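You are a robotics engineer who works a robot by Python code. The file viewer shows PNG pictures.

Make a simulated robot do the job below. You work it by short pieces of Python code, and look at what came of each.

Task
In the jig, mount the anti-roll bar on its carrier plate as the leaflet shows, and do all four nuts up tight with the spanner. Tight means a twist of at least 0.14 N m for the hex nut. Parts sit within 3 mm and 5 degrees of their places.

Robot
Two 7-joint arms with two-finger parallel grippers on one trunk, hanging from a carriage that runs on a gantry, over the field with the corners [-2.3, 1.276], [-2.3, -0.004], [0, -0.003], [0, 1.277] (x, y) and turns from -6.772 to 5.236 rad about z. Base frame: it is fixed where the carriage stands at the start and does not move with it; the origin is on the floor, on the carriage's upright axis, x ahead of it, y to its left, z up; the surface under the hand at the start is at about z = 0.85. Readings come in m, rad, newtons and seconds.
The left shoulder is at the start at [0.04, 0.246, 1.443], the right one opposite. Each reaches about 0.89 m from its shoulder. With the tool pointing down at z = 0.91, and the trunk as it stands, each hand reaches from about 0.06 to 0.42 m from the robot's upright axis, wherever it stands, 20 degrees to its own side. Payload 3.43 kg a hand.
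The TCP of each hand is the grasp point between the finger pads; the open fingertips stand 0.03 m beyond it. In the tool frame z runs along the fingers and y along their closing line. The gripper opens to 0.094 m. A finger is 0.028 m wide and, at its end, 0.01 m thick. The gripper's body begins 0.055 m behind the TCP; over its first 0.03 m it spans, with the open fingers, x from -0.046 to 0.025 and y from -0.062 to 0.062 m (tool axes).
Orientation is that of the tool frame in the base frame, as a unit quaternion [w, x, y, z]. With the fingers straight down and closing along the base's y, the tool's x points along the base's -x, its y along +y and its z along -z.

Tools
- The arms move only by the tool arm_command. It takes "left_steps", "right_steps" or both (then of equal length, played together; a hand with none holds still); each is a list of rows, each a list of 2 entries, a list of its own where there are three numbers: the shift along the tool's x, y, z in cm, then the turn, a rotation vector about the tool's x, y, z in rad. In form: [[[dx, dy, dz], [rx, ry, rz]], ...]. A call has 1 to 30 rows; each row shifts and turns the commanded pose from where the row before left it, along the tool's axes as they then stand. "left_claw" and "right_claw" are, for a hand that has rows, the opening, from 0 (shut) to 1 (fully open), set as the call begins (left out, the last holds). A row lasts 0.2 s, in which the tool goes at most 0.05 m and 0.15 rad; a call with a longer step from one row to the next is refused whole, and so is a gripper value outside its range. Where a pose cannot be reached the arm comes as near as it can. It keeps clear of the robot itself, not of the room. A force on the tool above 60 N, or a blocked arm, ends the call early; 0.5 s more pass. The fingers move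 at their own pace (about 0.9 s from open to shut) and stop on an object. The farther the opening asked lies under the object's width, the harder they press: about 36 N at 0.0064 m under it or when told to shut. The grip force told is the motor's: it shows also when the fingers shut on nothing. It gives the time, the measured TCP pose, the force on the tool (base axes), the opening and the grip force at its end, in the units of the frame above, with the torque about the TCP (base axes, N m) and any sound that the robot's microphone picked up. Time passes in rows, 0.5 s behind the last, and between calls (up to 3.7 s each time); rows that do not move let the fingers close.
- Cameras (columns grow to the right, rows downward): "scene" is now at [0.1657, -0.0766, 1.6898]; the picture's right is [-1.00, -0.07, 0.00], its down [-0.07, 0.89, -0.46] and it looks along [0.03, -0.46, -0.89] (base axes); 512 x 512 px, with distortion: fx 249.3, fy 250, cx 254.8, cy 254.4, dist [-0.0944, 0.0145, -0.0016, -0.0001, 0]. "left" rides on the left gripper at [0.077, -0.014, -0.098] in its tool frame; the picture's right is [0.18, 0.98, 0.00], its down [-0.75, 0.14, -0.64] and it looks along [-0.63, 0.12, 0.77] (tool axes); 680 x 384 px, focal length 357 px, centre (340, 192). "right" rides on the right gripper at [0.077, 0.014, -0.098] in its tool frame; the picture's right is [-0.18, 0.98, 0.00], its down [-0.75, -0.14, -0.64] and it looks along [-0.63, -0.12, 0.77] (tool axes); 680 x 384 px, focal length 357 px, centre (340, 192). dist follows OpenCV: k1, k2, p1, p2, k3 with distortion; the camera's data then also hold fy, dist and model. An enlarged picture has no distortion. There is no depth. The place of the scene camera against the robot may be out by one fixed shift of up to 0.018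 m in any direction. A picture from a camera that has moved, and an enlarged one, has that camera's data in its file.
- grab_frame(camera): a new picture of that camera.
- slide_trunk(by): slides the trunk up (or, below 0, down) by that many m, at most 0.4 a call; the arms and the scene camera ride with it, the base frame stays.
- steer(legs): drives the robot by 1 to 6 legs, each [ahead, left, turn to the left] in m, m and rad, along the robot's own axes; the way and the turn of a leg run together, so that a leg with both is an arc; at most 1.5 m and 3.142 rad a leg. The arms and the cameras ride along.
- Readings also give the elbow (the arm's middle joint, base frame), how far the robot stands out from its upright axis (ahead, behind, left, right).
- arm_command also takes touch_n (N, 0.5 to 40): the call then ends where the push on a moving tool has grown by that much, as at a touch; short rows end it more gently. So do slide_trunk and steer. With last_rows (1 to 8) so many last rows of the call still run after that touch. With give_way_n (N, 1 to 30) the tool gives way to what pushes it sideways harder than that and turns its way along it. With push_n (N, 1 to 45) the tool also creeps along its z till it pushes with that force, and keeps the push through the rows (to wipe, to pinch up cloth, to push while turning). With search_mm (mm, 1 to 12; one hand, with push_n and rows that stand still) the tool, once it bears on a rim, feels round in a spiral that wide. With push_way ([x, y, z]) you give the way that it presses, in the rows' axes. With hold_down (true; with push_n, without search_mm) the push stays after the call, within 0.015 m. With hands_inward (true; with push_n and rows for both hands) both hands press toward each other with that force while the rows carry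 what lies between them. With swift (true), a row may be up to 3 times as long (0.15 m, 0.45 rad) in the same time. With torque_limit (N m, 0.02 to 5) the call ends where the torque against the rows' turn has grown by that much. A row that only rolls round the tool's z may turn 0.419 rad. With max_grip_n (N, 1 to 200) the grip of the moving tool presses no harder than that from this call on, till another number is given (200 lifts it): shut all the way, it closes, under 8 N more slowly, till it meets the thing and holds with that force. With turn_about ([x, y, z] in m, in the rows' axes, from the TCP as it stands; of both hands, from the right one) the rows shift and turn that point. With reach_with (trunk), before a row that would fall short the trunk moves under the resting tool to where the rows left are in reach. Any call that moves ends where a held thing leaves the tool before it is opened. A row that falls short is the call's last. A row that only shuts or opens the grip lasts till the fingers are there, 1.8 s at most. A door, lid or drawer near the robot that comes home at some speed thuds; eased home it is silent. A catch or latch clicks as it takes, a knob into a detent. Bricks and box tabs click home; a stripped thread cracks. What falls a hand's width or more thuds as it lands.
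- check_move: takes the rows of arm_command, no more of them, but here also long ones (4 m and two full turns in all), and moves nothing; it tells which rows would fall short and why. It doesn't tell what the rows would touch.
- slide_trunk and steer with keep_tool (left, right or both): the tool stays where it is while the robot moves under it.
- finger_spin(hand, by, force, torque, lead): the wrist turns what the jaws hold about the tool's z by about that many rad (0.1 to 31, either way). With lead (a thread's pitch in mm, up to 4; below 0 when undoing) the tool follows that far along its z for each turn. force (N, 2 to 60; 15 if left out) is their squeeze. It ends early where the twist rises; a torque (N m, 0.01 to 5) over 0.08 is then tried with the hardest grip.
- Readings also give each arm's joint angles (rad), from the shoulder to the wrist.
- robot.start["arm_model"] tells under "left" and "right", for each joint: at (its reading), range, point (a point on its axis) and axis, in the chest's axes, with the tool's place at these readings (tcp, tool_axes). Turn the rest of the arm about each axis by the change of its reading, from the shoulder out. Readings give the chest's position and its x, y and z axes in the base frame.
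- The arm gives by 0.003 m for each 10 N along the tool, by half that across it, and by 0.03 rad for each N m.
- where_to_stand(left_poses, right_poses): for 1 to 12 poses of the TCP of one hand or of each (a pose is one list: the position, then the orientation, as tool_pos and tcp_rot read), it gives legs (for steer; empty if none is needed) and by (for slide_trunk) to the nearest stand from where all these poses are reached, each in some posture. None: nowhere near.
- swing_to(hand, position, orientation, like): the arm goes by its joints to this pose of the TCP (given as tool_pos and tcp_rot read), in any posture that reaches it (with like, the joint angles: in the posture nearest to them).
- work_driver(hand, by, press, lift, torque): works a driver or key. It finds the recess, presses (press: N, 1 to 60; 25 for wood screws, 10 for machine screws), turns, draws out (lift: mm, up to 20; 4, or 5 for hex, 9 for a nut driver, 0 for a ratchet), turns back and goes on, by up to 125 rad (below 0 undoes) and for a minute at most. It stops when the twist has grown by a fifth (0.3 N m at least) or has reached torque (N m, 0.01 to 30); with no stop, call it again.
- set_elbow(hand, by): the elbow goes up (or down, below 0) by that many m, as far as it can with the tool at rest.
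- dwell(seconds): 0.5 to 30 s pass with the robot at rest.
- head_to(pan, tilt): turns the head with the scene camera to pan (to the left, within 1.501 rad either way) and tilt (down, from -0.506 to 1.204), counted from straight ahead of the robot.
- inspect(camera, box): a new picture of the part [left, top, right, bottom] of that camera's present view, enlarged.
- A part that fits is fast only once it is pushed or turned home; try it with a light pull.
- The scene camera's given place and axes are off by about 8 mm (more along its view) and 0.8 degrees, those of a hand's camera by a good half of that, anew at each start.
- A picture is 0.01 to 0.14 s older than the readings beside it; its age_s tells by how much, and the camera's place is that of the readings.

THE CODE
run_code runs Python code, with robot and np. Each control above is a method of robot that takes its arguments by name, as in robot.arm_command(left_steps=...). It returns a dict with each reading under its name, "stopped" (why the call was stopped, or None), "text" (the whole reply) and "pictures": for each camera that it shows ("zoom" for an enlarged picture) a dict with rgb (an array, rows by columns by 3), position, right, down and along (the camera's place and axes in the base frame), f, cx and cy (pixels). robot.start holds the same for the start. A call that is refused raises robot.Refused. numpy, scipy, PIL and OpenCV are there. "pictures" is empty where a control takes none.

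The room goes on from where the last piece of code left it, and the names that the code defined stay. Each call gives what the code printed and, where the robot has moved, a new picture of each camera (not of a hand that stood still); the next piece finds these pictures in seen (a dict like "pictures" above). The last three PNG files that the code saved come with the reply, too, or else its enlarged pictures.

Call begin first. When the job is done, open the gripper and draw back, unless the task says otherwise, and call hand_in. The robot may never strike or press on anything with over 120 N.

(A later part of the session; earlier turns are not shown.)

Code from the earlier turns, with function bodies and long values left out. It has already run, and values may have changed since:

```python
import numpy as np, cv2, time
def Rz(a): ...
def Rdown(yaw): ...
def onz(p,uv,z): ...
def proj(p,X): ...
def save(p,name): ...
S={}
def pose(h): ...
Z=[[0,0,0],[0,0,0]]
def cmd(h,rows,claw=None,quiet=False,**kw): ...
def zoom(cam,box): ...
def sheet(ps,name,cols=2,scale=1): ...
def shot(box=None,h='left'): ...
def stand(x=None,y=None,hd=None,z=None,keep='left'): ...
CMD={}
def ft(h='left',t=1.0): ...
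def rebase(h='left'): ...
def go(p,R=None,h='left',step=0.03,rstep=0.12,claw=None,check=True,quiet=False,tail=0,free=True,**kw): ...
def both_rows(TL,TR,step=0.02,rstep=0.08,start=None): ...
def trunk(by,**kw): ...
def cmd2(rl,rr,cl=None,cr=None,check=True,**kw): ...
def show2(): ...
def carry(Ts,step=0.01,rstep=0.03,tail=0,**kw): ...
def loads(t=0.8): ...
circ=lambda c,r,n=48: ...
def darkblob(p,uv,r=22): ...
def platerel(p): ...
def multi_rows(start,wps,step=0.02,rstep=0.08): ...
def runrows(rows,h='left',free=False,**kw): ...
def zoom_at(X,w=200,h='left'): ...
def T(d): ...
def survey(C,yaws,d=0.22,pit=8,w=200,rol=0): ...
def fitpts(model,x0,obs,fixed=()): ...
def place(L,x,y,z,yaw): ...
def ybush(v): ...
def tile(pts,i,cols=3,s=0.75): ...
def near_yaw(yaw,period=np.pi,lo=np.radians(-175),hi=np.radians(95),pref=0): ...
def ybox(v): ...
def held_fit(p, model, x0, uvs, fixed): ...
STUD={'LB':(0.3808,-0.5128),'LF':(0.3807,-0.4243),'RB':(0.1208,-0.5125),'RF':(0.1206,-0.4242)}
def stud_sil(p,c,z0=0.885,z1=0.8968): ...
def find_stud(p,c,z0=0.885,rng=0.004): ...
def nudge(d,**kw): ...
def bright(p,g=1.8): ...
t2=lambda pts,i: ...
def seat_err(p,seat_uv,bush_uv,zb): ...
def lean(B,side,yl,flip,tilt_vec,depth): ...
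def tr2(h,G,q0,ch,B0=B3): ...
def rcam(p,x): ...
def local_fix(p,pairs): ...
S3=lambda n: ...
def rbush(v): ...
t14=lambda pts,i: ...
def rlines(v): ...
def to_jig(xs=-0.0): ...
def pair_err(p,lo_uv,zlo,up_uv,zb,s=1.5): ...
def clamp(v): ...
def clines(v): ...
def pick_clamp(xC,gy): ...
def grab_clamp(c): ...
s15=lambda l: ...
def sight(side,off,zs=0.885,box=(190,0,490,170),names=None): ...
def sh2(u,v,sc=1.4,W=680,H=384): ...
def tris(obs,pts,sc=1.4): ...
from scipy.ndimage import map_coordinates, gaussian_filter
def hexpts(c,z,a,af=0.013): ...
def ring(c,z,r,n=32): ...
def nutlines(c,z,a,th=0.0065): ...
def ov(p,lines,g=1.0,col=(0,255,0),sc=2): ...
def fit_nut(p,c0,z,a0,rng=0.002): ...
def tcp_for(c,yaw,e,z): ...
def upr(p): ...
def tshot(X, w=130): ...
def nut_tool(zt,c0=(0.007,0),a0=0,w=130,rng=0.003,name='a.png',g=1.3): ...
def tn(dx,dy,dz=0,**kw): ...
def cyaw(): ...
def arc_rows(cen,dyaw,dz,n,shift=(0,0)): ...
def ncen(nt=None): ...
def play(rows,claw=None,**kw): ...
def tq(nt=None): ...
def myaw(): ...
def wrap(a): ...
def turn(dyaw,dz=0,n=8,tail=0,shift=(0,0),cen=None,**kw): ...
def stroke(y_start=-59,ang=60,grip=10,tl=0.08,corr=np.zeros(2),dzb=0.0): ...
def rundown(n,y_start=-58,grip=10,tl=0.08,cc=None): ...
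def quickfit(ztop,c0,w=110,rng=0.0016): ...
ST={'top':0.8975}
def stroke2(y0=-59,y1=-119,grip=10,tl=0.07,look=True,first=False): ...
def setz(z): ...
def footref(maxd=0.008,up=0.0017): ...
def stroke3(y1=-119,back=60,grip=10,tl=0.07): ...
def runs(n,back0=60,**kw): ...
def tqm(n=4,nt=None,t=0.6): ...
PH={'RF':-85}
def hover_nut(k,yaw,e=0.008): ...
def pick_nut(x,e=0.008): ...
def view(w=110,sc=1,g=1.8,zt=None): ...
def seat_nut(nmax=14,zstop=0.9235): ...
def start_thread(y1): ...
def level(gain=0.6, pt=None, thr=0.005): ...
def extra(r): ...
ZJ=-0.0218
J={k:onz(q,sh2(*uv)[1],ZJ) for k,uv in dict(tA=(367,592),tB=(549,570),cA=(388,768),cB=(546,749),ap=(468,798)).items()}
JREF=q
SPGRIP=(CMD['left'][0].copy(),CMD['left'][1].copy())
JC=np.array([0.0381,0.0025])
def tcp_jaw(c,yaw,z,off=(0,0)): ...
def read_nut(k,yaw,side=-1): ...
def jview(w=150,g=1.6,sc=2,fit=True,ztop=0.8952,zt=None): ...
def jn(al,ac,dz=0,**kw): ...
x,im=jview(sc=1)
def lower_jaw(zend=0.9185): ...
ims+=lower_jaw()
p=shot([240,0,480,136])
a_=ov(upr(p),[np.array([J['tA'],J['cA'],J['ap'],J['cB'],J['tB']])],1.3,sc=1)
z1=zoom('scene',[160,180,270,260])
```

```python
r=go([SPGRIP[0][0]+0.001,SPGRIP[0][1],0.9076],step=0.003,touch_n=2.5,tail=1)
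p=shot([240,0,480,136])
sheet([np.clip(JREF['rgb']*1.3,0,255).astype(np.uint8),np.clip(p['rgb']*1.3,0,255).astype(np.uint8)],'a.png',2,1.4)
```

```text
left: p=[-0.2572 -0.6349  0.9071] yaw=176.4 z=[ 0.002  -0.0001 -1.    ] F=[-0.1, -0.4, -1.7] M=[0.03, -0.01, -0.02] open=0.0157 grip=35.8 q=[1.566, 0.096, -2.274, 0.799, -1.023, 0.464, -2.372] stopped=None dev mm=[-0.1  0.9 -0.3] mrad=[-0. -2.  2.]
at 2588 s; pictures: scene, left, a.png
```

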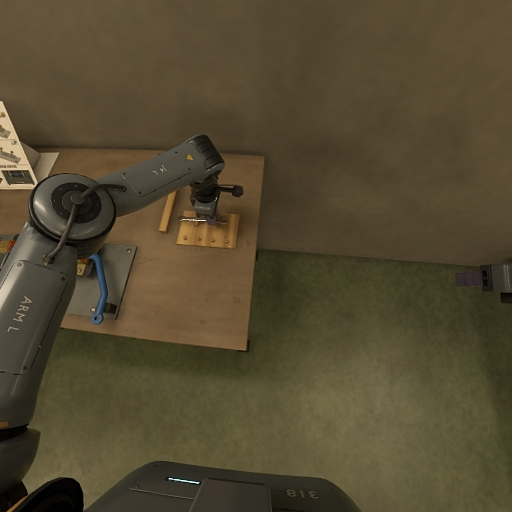

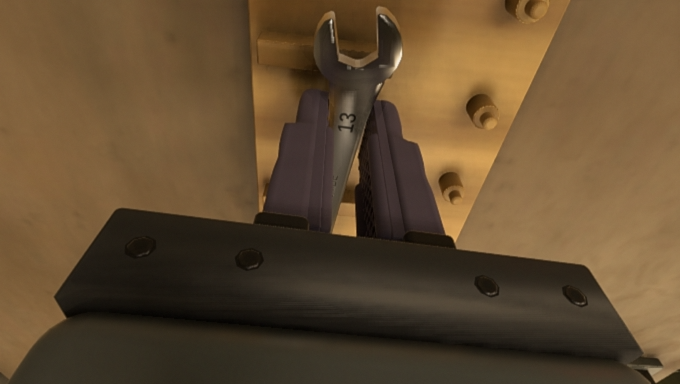

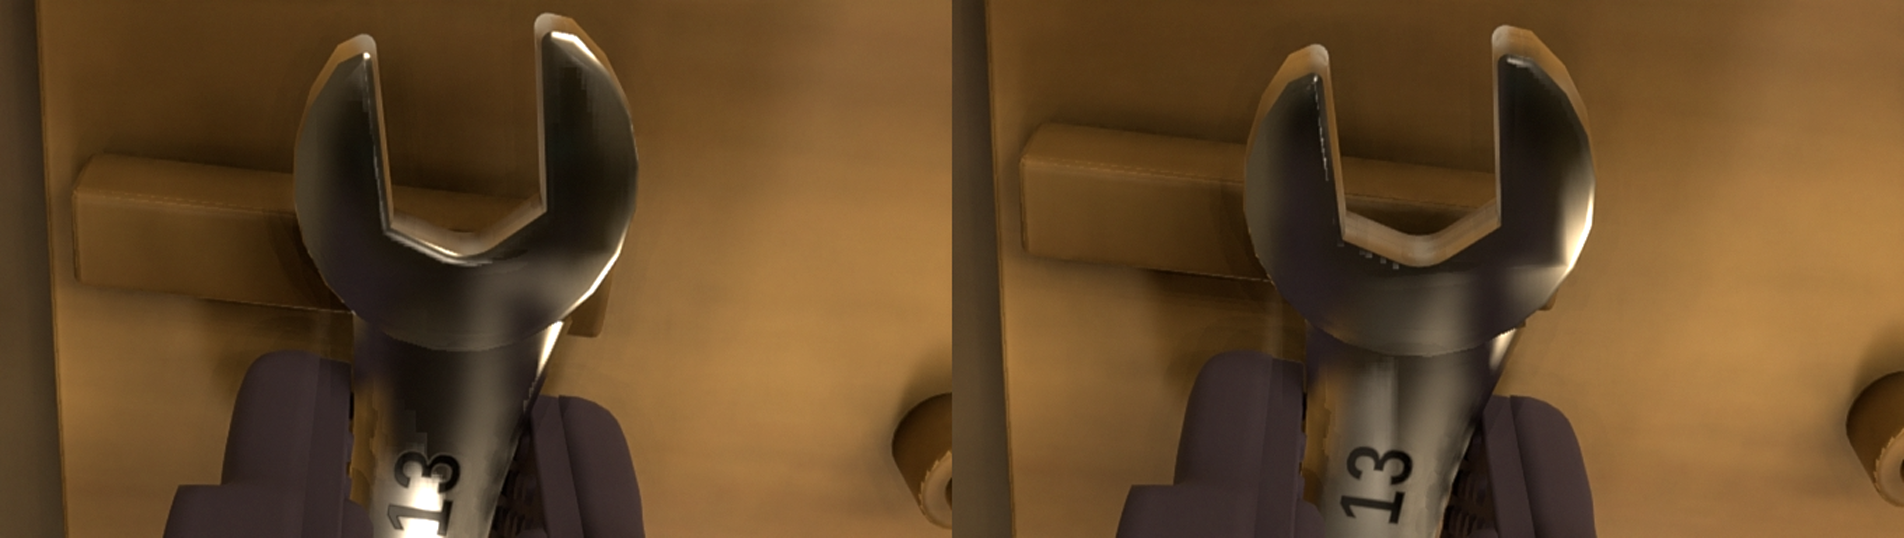

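```python
tn(0.001,0,0,quiet=True)
r=tn(0,0,-0.014,step=0.001,touch_n=3); print(ft())
p=shot([240,0,480,136]); im0=ov(upr(p),[np.array([J['tA'],J['cA'],J['ap'],J['cB'],J['tB']])],1.3,sc=1)
cmd('left',[Z]*2,claw=0.28)
p=shot([240,0,480,136]); im1=ov(upr(p),[np.array([J['tA'],J['cA'],J['ap'],J['cB'],J['tB']])],1.3,sc=1)
tn(-0.0095,0,0,step=0.002,touch_n=2)
r=tn(0,0,-0.012,step=0.001,touch_n=2); assert r['stopped']
tn(0,0,0.008,step=0.002,tail=1)
p=shot([240,0,480,136]); q=upr(p); im2=ov(q,[np.array([[-0.02,0,ZJ],[0.05,0,ZJ]])],1.3,sc=1)
sheet([im0,im1,im2,shot()['rgb']],'a.png',2,1.4)
```

```text
left: p=[-0.2583 -0.6366  0.8964] yaw=176.4 z=[ 0.  0. -1.] F=[-0.5, -0.6, 0.7] M=[0.03, 0.02, 0.03] open=0.0158 grip=35.7 q=[1.536, 0.075, -2.288, 0.754, -1.007, 0.476, -2.375] stopped=stopped in row 14 (left hand): the force on the tool changed by as much as was asked; the commanded pose now lies on the row's line, as far along as the tool got dev mm=[-0.2 -0.8  0. ] mrad=[-0. -0.  2.]
(array([-0.3, -0.2, -0.2]), array([ 0.01,  0.03, -0.02]))
left: p=[-0.2583 -0.6366  0.8964] yaw=176.4 z=[ 0.  0. -1.] F=[0.2, -0.2, -0.5] M=[-0.01, 0.01, -0.01] open=0.026 grip=0.0 q=[1.536, 0.073, -2.288, 0.754, -1.007, 0.476, -2.375] stopped=None
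left: p=[-0.2474 -0.6379  0.8962] yaw=176.4 z=[ 0.  0. -1.] F=[-0.1, 0.4, 0.0] M=[-0.01, 0.05, -0.01] open=0.026 grip=0.1 q=[1.532, 0.094, -2.276, 0.75, -1.018, 0.468, -2.402] stopped=None dev mm=[ 1.3 -1.5 -0.2] mrad=[-0. -0.  2.]
left: p=[-0.2486 -0.6368  0.8884] yaw=176.4 z=[ 0.  0. -1.] F=[1.3, -0.3, 0.5] M=[0.0, 0.0, -0.01] open=0.026 grip=0.0 q=[1.515, 0.084, -2.283, 0.731, -1.005, 0.469, -2.403] stopped=stopped in row 11 (left hand): the force on the tool changed by as much as was asked; the commanded pose now lies on the row's line, as far along as the tool got dev mm=[ 0.1 -0.4  0. ] mrad=[-0. -0.  2.]
left: p=[-0.248  -0.6371  0.897 ] yaw=176.4 z=[ 0.  0. -1.] F=[0.1, 0.4, 0.0] M=[0.01, 0.02, -0.01] open=0.026 grip=0.0 q=[1.534, 0.099, -2.272, 0.763, -1.016, 0.461, -2.398] stopped=None dev mm=[ 0.7 -0.7  0.6] mrad=[-0. -0.  2.]
at 2599 s; pictures: scene, left, a.png
```

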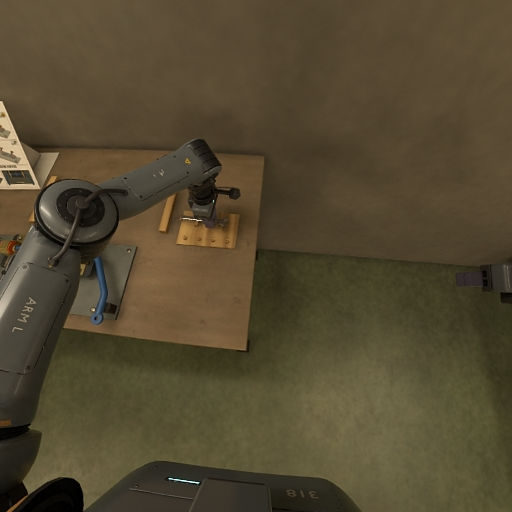

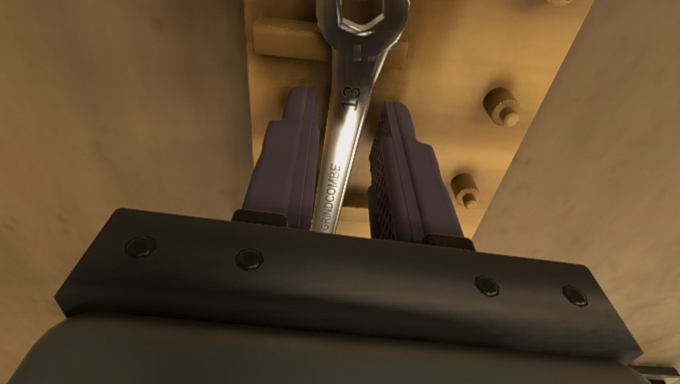

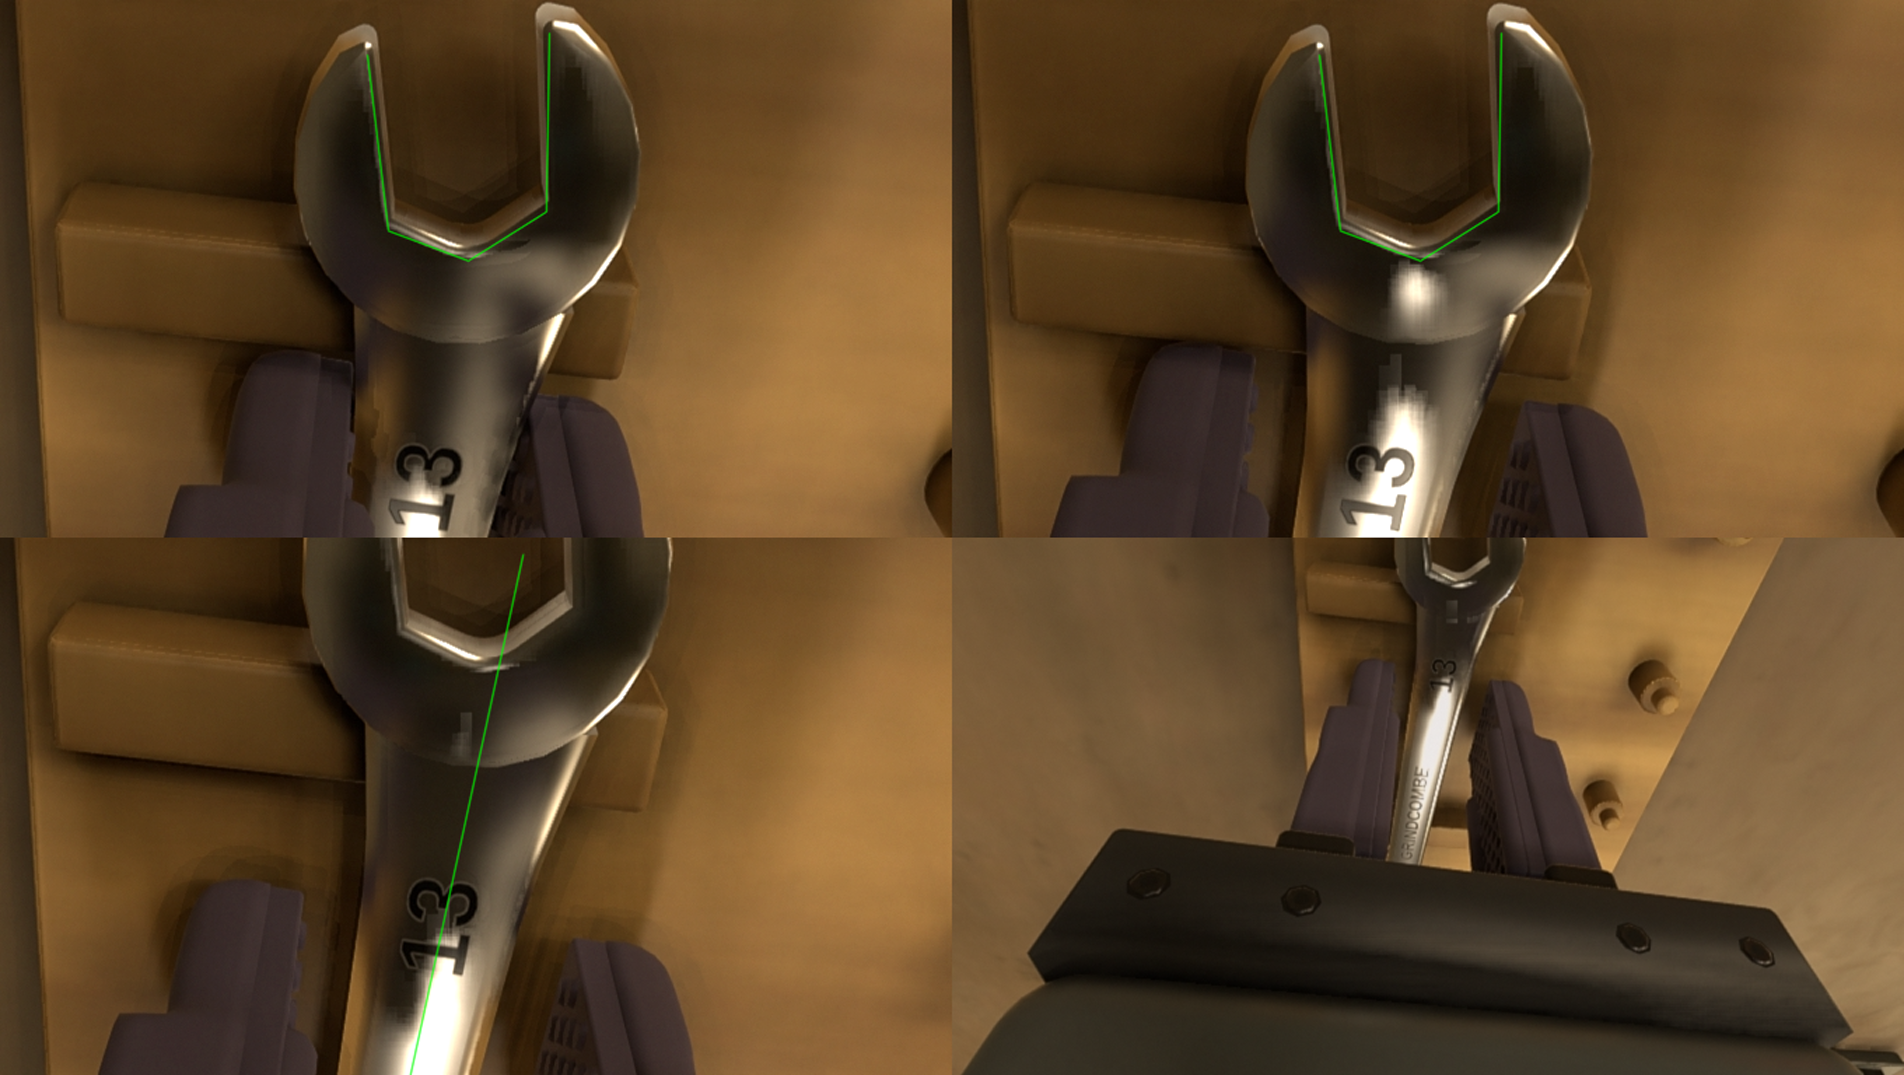

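```python
tn(0.0013,0.0002,0.0015,step=0.002,tail=1)
p=shot([240,0,480,136]); im0=ov(upr(p),[],1.3,sc=1)
cmd('left',[Z]*6,claw=0,max_grip_n=20)
cmd('left',[Z]*4,claw=0,max_grip_n=200)
ZG=CMD['left'][0][2]; print(ZG)
p=shot([240,0,480,136]); im1=ov(upr(p),[],1.3,sc=1)
tn(0,0,0.012,step=0.002,tail=2)
SPGRIP=(CMD['left'][0].copy(),CMD['left'][1].copy())
JREF=upr(shot([240,0,480,136]))
p=shot([290,0,440,85]); q=upr(p)
sheet([im0,im1,ov(JREF,[],1.3,sc=1),shot()['rgb']],'a.png',2,1.4); save(ov(q,[],1.5),'b.png')
```

```text
left: p=[-0.2497 -0.6372  0.8972] yaw=176.4 z=[ 0.  0. -1.] F=[-0.3, -1.0, 0.4] M=[0.04, -0.03, -0.03] open=0.026 grip=0.0 q=[1.538, 0.098, -2.272, 0.763, -1.018, 0.463, -2.396] stopped=None dev mm=[ 0.3 -0.7 -0.7] mrad=[-0. -0.  2.]
left: p=[-0.2497 -0.6372  0.8972] yaw=176.4 z=[ 0.  0. -1.] F=[-0.7, -0.1, 0.8] M=[-0.04, 0.05, 0.02] open=0.0141 grip=19.4 q=[1.538, 0.098, -2.272, 0.763, -1.018, 0.463, -2.396] stopped=None
left: p=[-0.2497 -0.6372  0.8972] yaw=176.4 z=[ 0.  0. -1.] F=[-0.3, 0.2, 0.0] M=[0.0, 0.02, 0.01] open=0.0138 grip=36.0 q=[1.538, 0.098, -2.272, 0.764, -1.018, 0.461, -2.396] stopped=None
0.8978999999999999
left: p=[-0.2505 -0.637   0.9102] yaw=176.4 z=[ 0.  0. -1.] F=[-0.2, 1.0, -1.1] M=[0.0, 0.02, -0.02] open=0.0138 grip=36.1 q=[1.566, 0.112, -2.26, 0.799, -1.035, 0.457, -2.391] stopped=None dev mm=[-0.5 -0.5  0.3] mrad=[-0. -0.  2.]
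at 2604 s; pictures: scene, left, a.png, b.png
```

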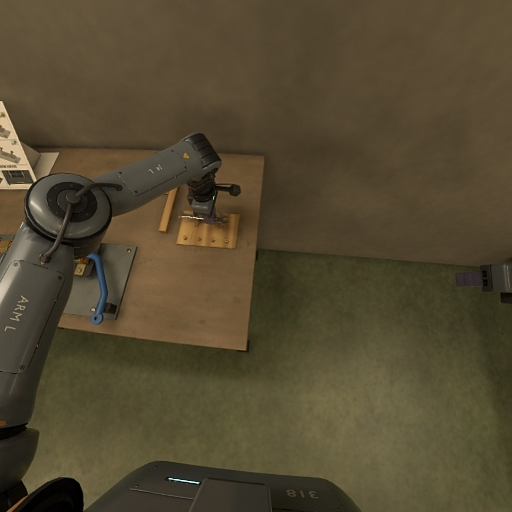

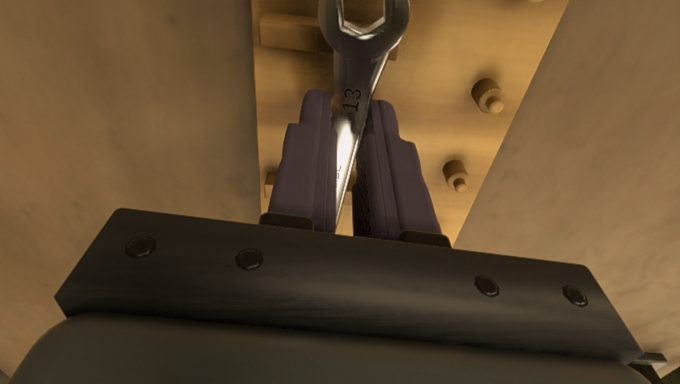

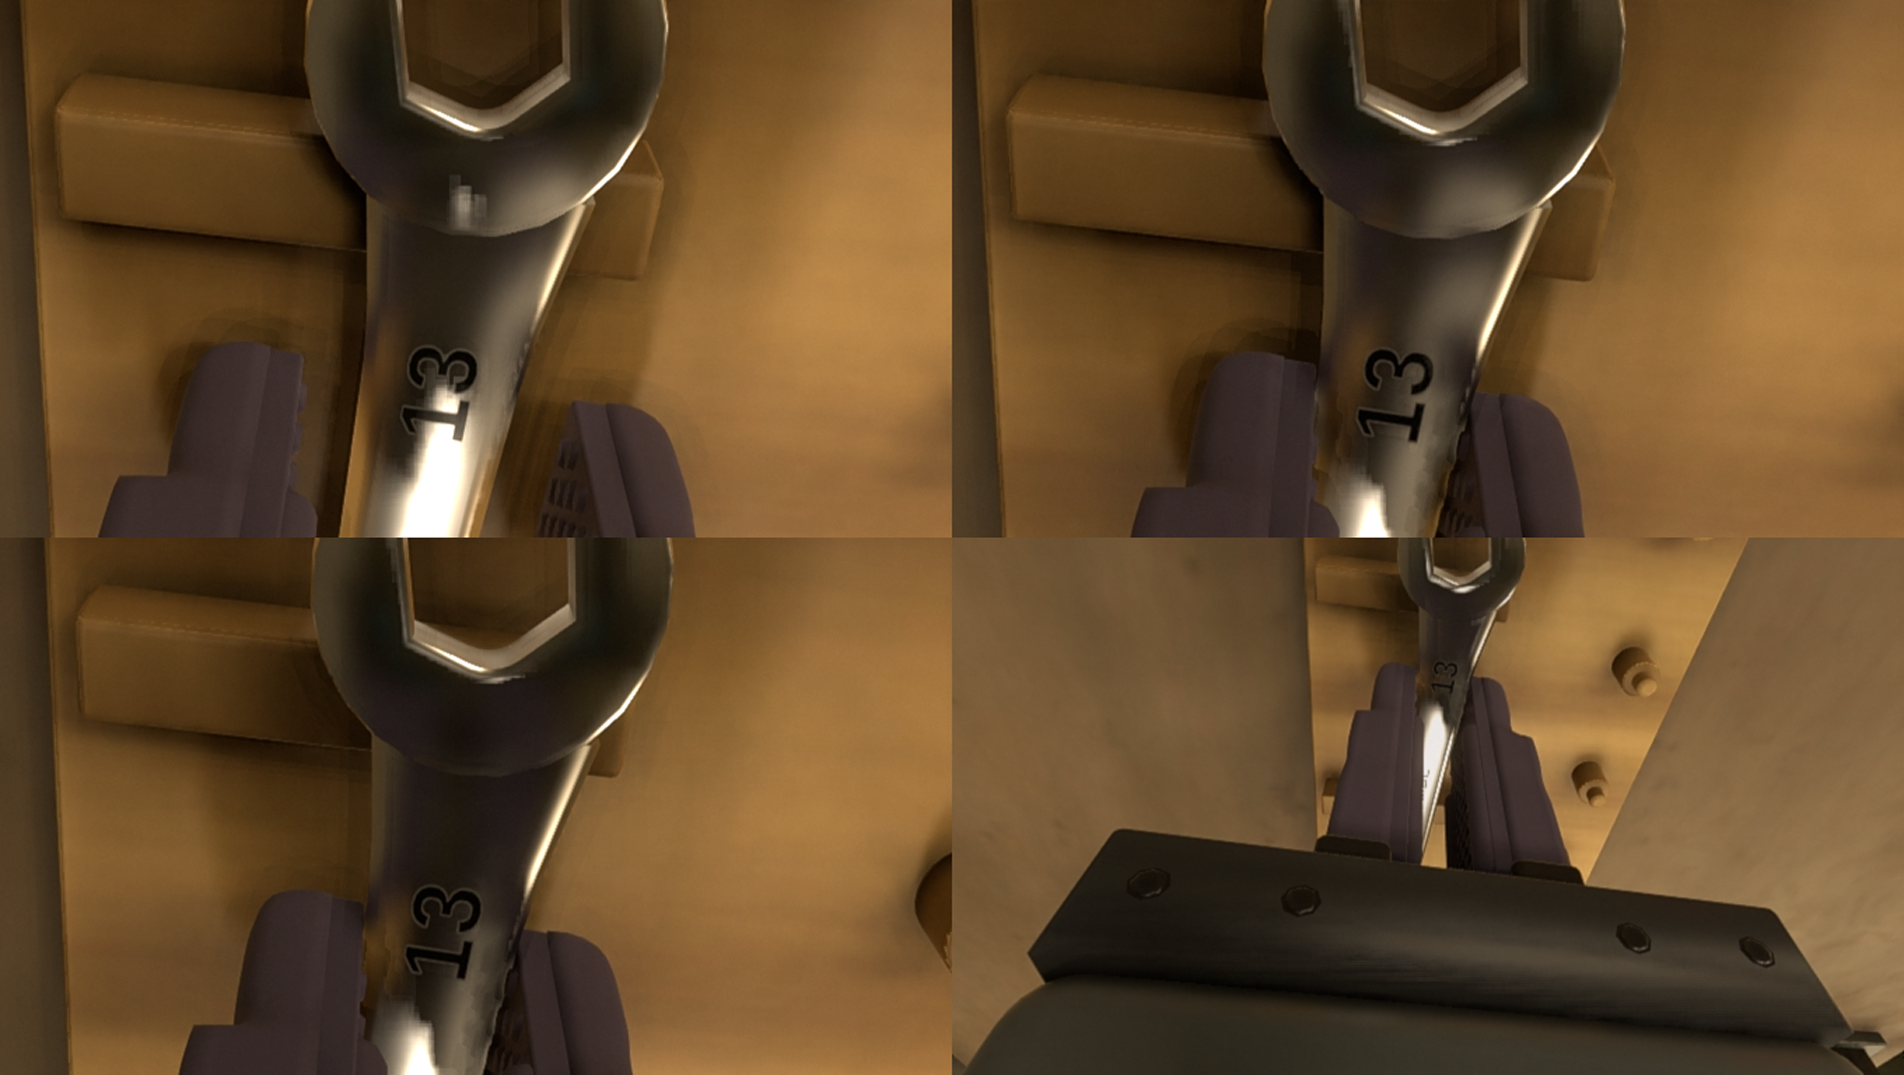

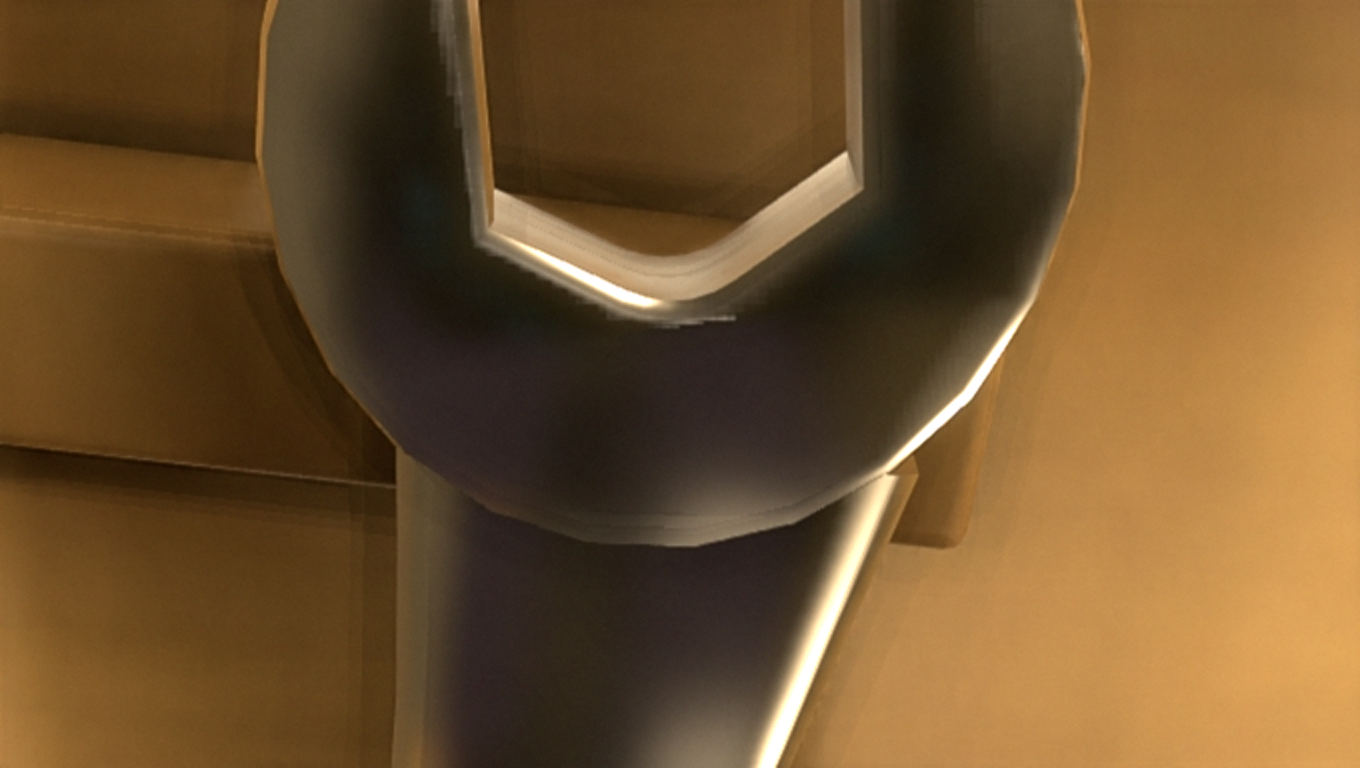

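```python
ZB=-0.0275
def u2(u,v): return ((u+0.5)/2-0.5,(v+0.5)/2-0.5)
JB={k:onz(q,u2(*uv),ZB) for k,uv in dict(tA=(479,0),cA=(496,190),tB=(843,0),cB=(846,152)).items()}
JT={k:onz(q,u2(*uv),ZB+0.006) for k,uv in dict(cA=(487,231),cB=(863,188)).items()}
for k in JB: print(k,(JB[k]*1000).round(2))
for k in JT: print(k,(JT[k]*1000).round(2))
for a in 'AB': d=JB['t'+a]-JB['c'+a]; print(np.degrees(np.arctan2(d[1],d[0])))
d=JB['cA']-JB['cB']; print(np.degrees(np.arctan2(d[1],d[0]))-90,np.linalg.norm(d))
JA=np.arctan2(d[1],d[0])-np.pi/2
u=np.array([np.cos(JA),np.sin(JA)]); JC=((JB['cA']+JB['cB'])/2)[:2]+u*0.0050; print(JC)
JQ0=q
tn(0,0,0.06,step=0.01,quiet=True)
go([-0.26,-0.60,1.02],step=0.015,quiet=True)
go([-0.25,-0.46,1.03],Rdown(np.radians(-100)),step=0.015,rstep=0.06,quiet=True)
to_jig(-0.05)
x,im=read_nut('RF',-101.5); save(im,'a.png')
```

```text
tA [ 48.29   9.13 -27.5 ]
cA [ 42.01   7.31 -27.5 ]
tB [ 50.67  -4.   -27.5 ]
cB [ 45.68  -5.43 -27.5 ]
cA [ 42.15   7.7  -21.5 ]
cB [ 46.03  -5.43 -21.5 ]
16.179391967092194
15.961259214245649
16.096568957415542 0.01325799440555357
[0.0486 0.0023]
stand [-0.0496, 0.0003, -1.567] [-0.0509, 0.0024, 1.3109]
left: p=[ 0.1601 -0.3957  0.9684] yaw=-101.6 z=[-0.0025  0.0031 -1.    ] F=[0.6, 0.7, -0.2] M=[0.02, 0.04, 0.02] open=0.0138 grip=36.9 q=[1.775, 0.735, -2.093, 2.079, -1.161, -0.045, -0.483] stopped=None dev mm=[ 0.8 -0.7  0.3] mrad=[ 1.  1. -0.]
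RF [ 0.12  -0.425] -86.1 2.14
at 2618 s; pictures: scene, right, left, a.png
```

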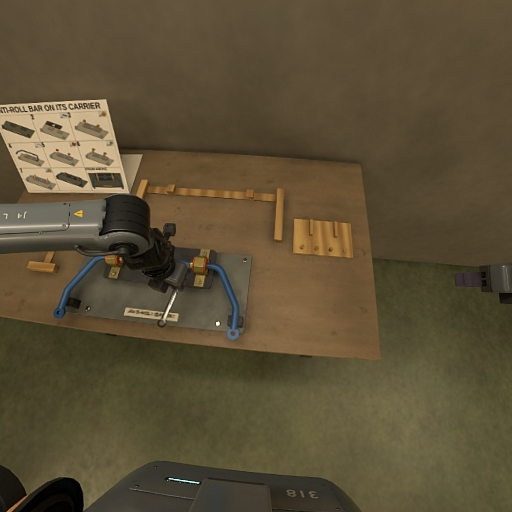

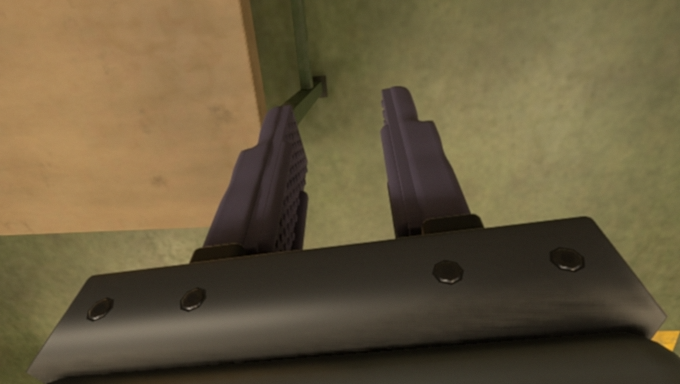

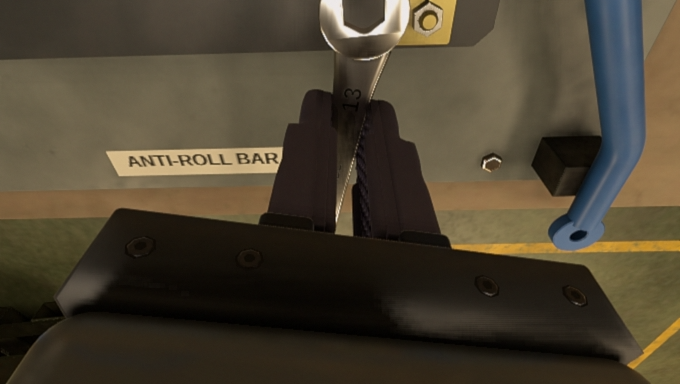

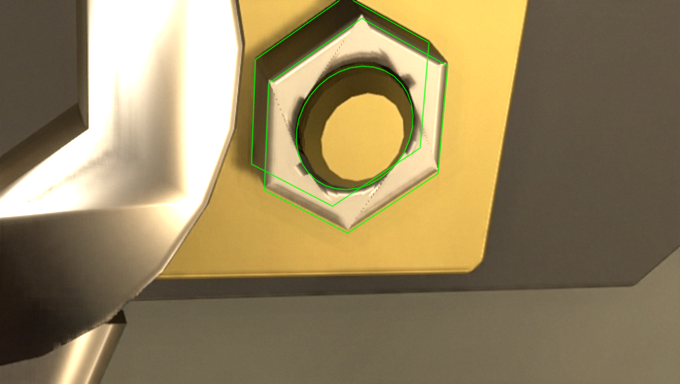

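```python
def fit_half(q,c0,z,a0,rng=0.0022,arng=(-0.05,0,0.05)):
    a=q['rgb'].astype(np.float32); g=gaussian_filter(a[...,2]/(a[...,0]+10),0.8); l=gaussian_filter(np.log(a.sum(2)+30),0.8)
    def samp(im,X): uv=proj(q,X); return map_coordinates(im,[uv[:,1],uv[:,0]],order=1,mode='nearest'),(uv[:,1]>2)
    s=np.linspace(0.08,0.92,12)[:,None,None]
    def edge(c,aa,af):
        H=hexpts(c,z,aa,af); return (H[2:4]*(1-s)+H[3:5]*s).reshape(-1,3)
    def sc(x):
        c=x[:2]; (gi,m),(go_,m2)=samp(g,edge(c,x[2],0.0126)),samp(g,edge(c,x[2],0.0133)); (li,_),(lo,_)=samp(l,edge(c,x[2],0.0126)),samp(l,edge(c,x[2],0.0133)); m=m&m2
        return -(((gi-go_)*2+np.abs(li-lo))*m).sum()/len(m)
    u=np.array([np.cos(a0),np.sin(a0)]); n=np.array([-u[1],u[0]])
    gg=np.arange(-rng,rng+1e-9,0.0002)
    best=min((sc(np.r_[c0+u*i+n*j,a0+k]),*(c0+u*i+n*j),a0+k) for i in gg for j in gg for k in arng); x=np.array(best[1:])
    for st in (0.0001,0.00004):
        best=min((sc(x+[i*st,j*st,k*st*120]),*(x+[i*st,j*st,k*st*120])) for i in(-2,-1,0,1,2) for j in(-2,-1,0,1,2) for k in(-2,-1,0,1,2)); x=np.array(best[1:])
    return x,-best[0]
def jview(g=1.6,sc=1,ztop=0.8952,zt=None,rng=0.0022,fit=True,pr=True):
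    q=upr(shot([308,0,420,63])); z=(CMD['left'][0][2] if zt is None else zt); zn=ztop-z; ST['jq']=q; L=[]; res=None
    if fit:
        x,s_=fit_half(q,JC,zn,JA,rng); u=np.array([np.cos(JA),np.sin(JA)]); n=np.array([-u[1],u[0]]); d=x[:2]-JC
        res=(d@u,d@n,x[2]-JA,s_); L=[hexpts(x[:2],zn,x[2])]
        if pr: print('nut vs jaw: along %.2f across %.2f mm, angle %.1f, score %.2f'%(d@u*1000,d@n*1000,np.degrees(x[2]-JA),s_))
    L+=[np.array([JB['tA'],JB['cA']]),np.array([JB['tB'],JB['cB']]),np.array([JB['cA'],JB['cB']])]
    return res,ov(q,L,g,sc=sc)
NT=JC.copy()
yaw=PH['RF']-np.degrees(JA)
go(tcp_jaw(STUD['RF'],yaw,0.968),Rdown(np.radians(yaw)),step=0.01,quiet=True)
r=go(tcp_jaw(STUD['RF'],yaw,0.9285),step=0.004,touch_n=2,tail=1)
res,im=jview(sc=2); save(im,'a.png')
```

```text
left: p=[ 0.1277 -0.3763  0.9256] yaw=-102.2 z=[-0.0025  0.0031 -1.    ] F=[-0.3, -0.1, 0.1] M=[-0.02, 0.0, -0.02] open=0.0138 grip=36.3 q=[1.663, 0.642, -2.096, 2.063, -1.117, -0.147, -0.419] stopped=None dev mm=[-0.7 -0.1 -2.3] mrad=[2. 2. 1.]
nut vs jaw: along 0.02 across -0.74 mm, angle 0.0, score 1.12
at 2622 s; pictures: scene, left, a.png
```

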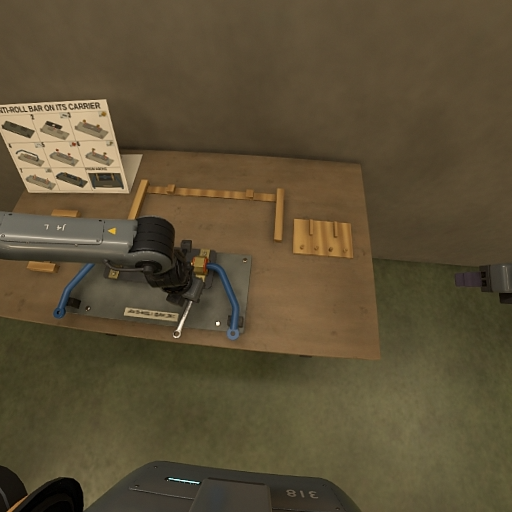

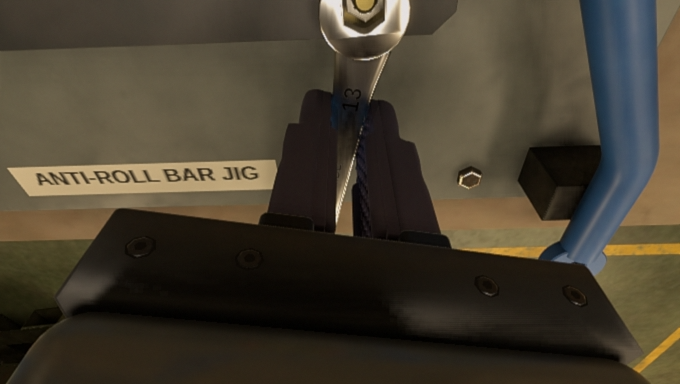

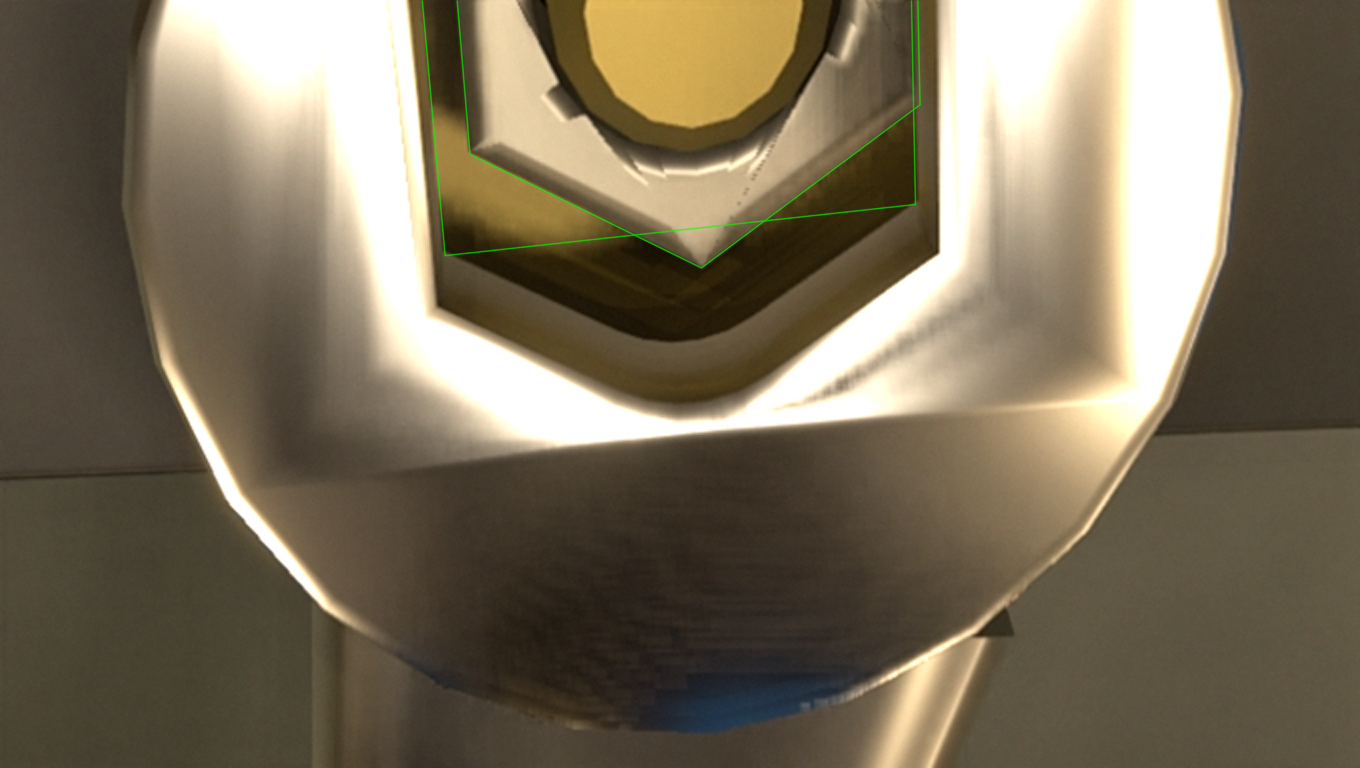

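```python
def servo(tol=0.00008,nmax=6,al=0.0003):
    for k in range(nmax):
        res,im=jview(rng=0.0016)
        if abs(res[1])<tol and abs(res[0]-al)<0.0007: break
        jn(np.clip((res[0]-al)*0.6,-0.001,0.001) if abs(res[0]-al)>0.0005 else 0,np.clip(res[1]*0.8,-0.001,0.001),quiet=True,tail=1)
    return res,im
ims=[]
servo(0.00015)
for zt_ in (0.9255,0.9240):
    r=tn(0,0,zt_-CMD['left'][0][2],step=0.0005,touch_n=2,tail=1,quiet=True); print('z',zt_,pose('left')[0][2],r['stopped'])
    res,im=servo(); ims.append(im)
sheet(ims,'a.png',2,1.4)
```

```text
nut vs jaw: along 0.02 across -0.74 mm, angle 0.0, score 1.12
nut vs jaw: along 0.00 across -0.80 mm, angle 0.3, score 1.17
nut vs jaw: along -0.12 across 0.51 mm, angle 0.0, score 0.94
nut vs jaw: along -0.13 across 0.64 mm, angle 0.3, score 0.92
nut vs jaw: along -0.10 across -0.28 mm, angle -0.6, score 0.99
nut vs jaw: along -0.09 across -0.28 mm, angle -0.7, score 0.95
z 0.9255 0.9257 None
nut vs jaw: along 0.34 across -0.18 mm, angle -0.7, score 0.96
nut vs jaw: along 0.79 across 0.76 mm, angle -0.3, score 0.85
nut vs jaw: along 0.13 across -0.08 mm, angle -0.6, score 0.97
nut vs jaw: along 0.18 across -0.06 mm, angle -0.7, score 0.94
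z 0.924 0.9238 None
nut vs jaw: along -0.64 across -0.39 mm, angle 3.6, score 0.97
nut vs jaw: along -0.22 across -0.06 mm, angle -0.4, score 1.25
at 2630 s; pictures: scene, left, a.png
```

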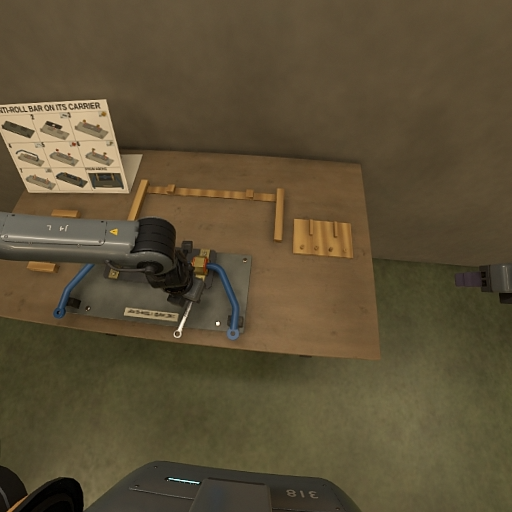

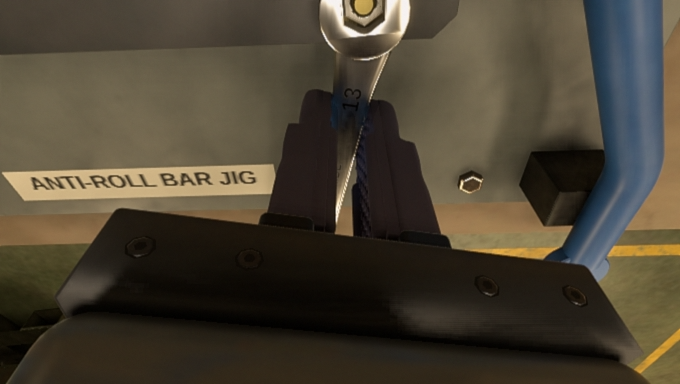

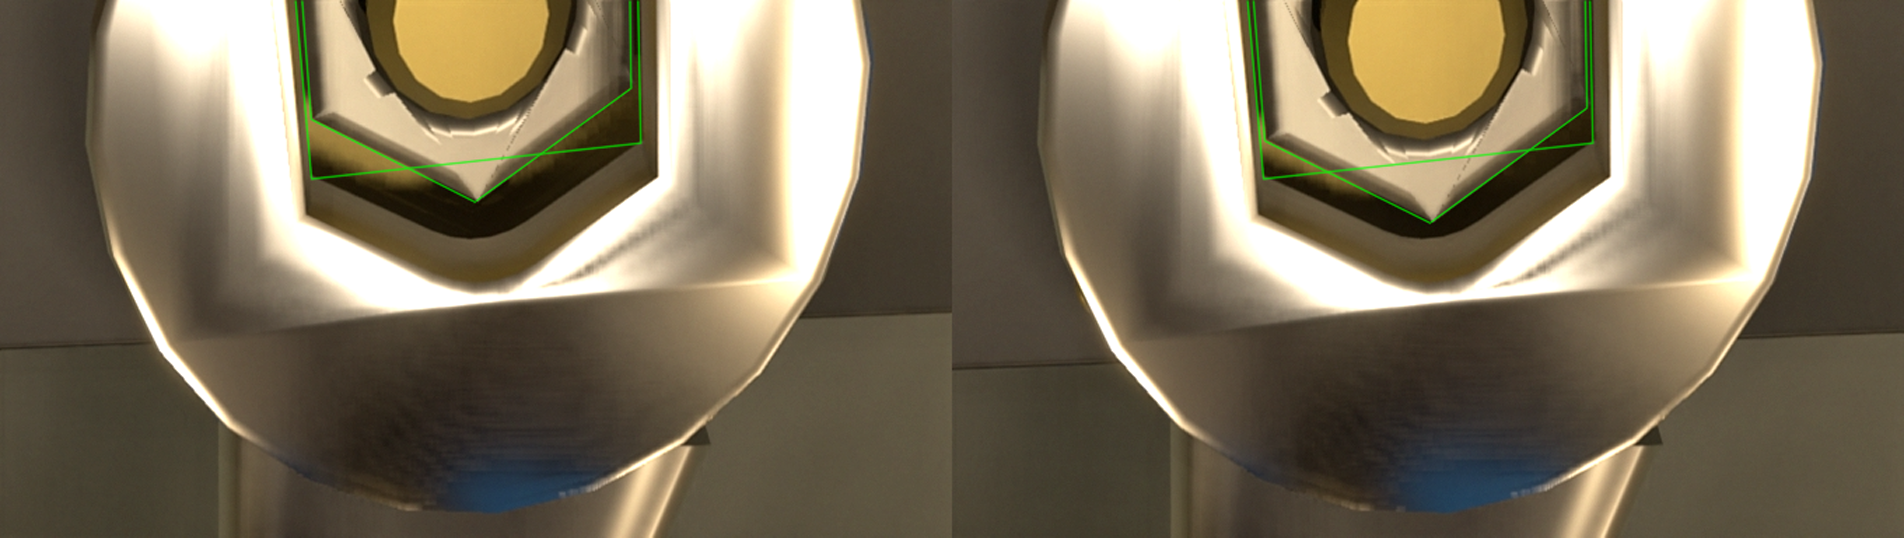

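```python
ims=[]
for k in range(5):
    r=jn(-0.0003 if k<2 else 0,0,-0.0005,step=0.0005,quiet=True); F,M=ft(t=0.7)
    print(CMD['left'][0][2].round(4),pose('left')[0][2],F,M,end=' ')
    res,im=jview(rng=0.0016); ims.append(im)
    if abs(res[1])>0.00016 or F[2]>0.8: break
sheet(ims[-4:],'a.png',2,1.4)
```

```text
0.9235 0.9226 [ 0.4  0.1 -1. ] [-0.03  0.04  0.03] nut vs jaw: along -0.10 across -0.23 mm, angle -0.9, score 1.23
at 2631 s; pictures: scene, a.png
```

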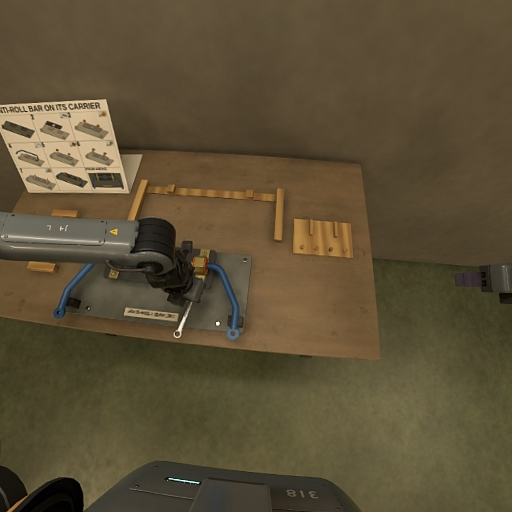

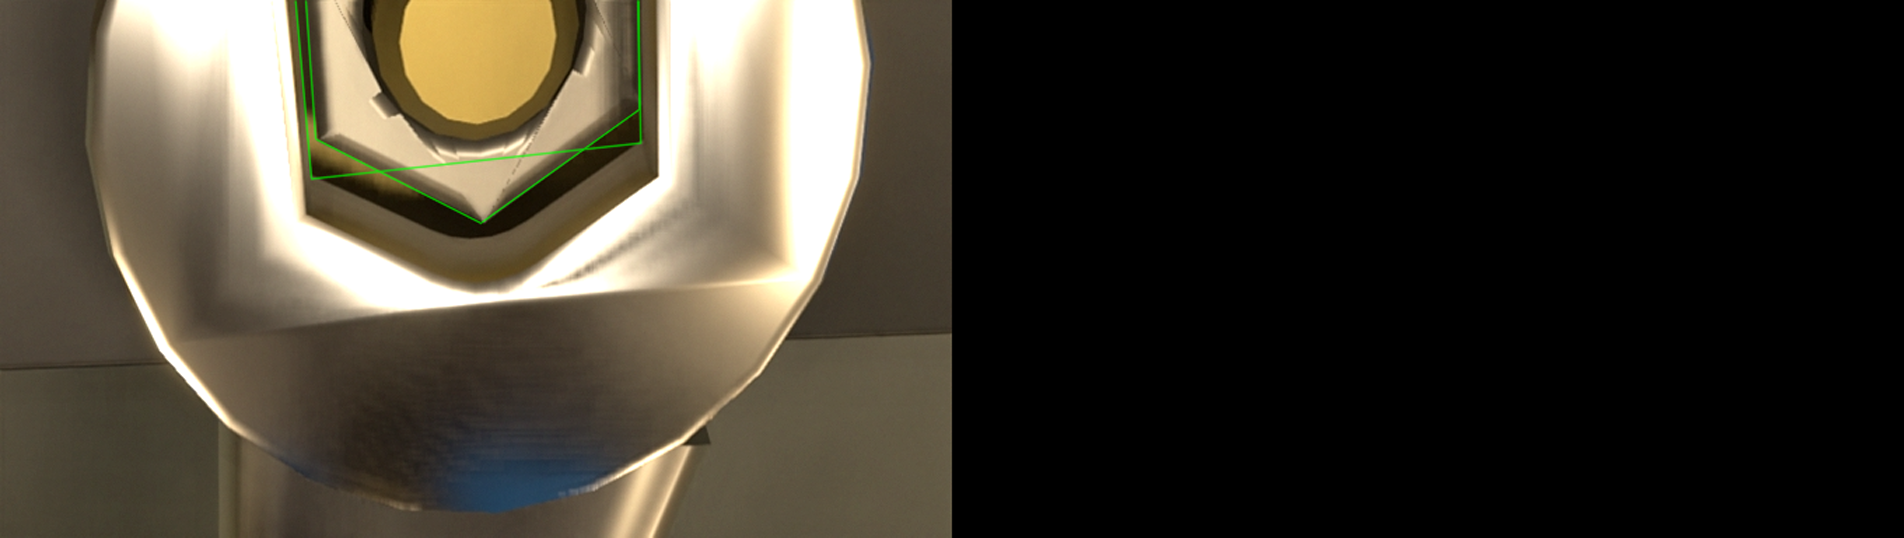

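```python
def jawshift(ref,cur):
    def gm(p): l=gaussian_filter(p['rgb'].astype(np.float32).sum(2),1.0); return np.hypot(*np.gradient(l))
    A,B=gm(ref),gm(cur); T=A[185:360,150:540]
    R=cv2.matchTemplate(B[160:384,120:570],T,cv2.TM_CCOEFF_NORMED); j,i=np.unravel_index(R.argmax(),R.shape); return i-30,j-25,round(float(R.max()),2)
def roll(da):
    play([[[0,0,0],[0,0,-float(da)]]]); 
def trim(tol=0.00009,nmax=4):
    for k in range(nmax):
        res,im=jview(rng=0.0014,pr=False)
        if abs(res[1])<tol: break
        roll(np.clip(res[1]*0.9/0.047,-0.02,0.02)); ft(t=0.5)
    return res,im
REF=ST['jq']
def enter(zend=0.9187,nmax=16,dz=0.0005):
    ims=[]
    for k in range(nmax):
        res,im=trim(); ims.append(im); sh_=jawshift(REF,ST['jq'])
        print(f"z={CMD['left'][0][2]:.4f}/{pose('left')[0][2]:.4f} al={res[0]*1000:.2f} ac={res[1]*1000:.2f} ang={np.degrees(res[2]):.1f} s={res[3]:.1f} jaw={sh_} F={S['left_ft_force']} M={S['left_moment']}")
        if sh_[1]>3 or CMD['left'][0][2]<zend+0.0002 or S['left_ft_force'][2]>2.0: break
        jn(-0.0004 if res[0]<0.0001 else (0.0004 if res[0]>0.0014 else 0),0,-dz,step=0.001,quiet=True); ft(t=0.6)
    return ims
ims=enter(); sheet(ims[-4:],'a.png',2,1.4)
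```

```text
z=0.9235/0.9240 al=0.18 ac=-0.05 ang=-1.9 s=1.0 jaw=(np.int64(0), np.int64(0), 0.99) F=[-0.7, -0.6, -0.8] M=[0.0, 0.03, -0.01]
z=0.9230/0.9245 al=0.01 ac=-0.16 ang=0.1 s=1.2 jaw=(np.int64(0), np.int64(0), 0.99) F=[-0.2, 0.8, -1.5] M=[0.0, -0.01, -0.01]
z=0.9225/0.9210 al=0.50 ac=1.62 ang=3.7 s=0.8 jaw=(np.int64(0), np.int64(0), 0.97) F=[0.2, 0.2, -0.4] M=[-0.01, 0.03, -0.01]
z=0.9220/0.9213 al=-0.10 ac=0.23 ang=-0.7 s=0.9 jaw=(np.int64(0), np.int64(0), 0.93) F=[0.6, -0.2, -1.1] M=[-0.06, -0.04, 0.02]
z=0.9215/0.9208 al=0.04 ac=0.19 ang=-0.7 s=0.9 jaw=(np.int64(1), np.int64(0), 0.92) F=[0.1, 0.1, -1.2] M=[-0.03, 0.02, 0.04]
z=0.9210/0.9208 al=-0.19 ac=-0.36 ang=0.6 s=0.8 jaw=(np.int64(2), np.int64(3), 0.78) F=[-1.0, -0.1, -0.6] M=[-0.01, 0.03, -0.02]
z=0.9205/0.9213 al=0.15 ac=0.06 ang=-1.5 s=0.9 jaw=(np.int64(4), np.int64(4), 0.75) F=[0.6, 0.0, 0.2] M=[-0.06, 0.01, 0.0]
at 2660 s; pictures: scene, left, a.png
```

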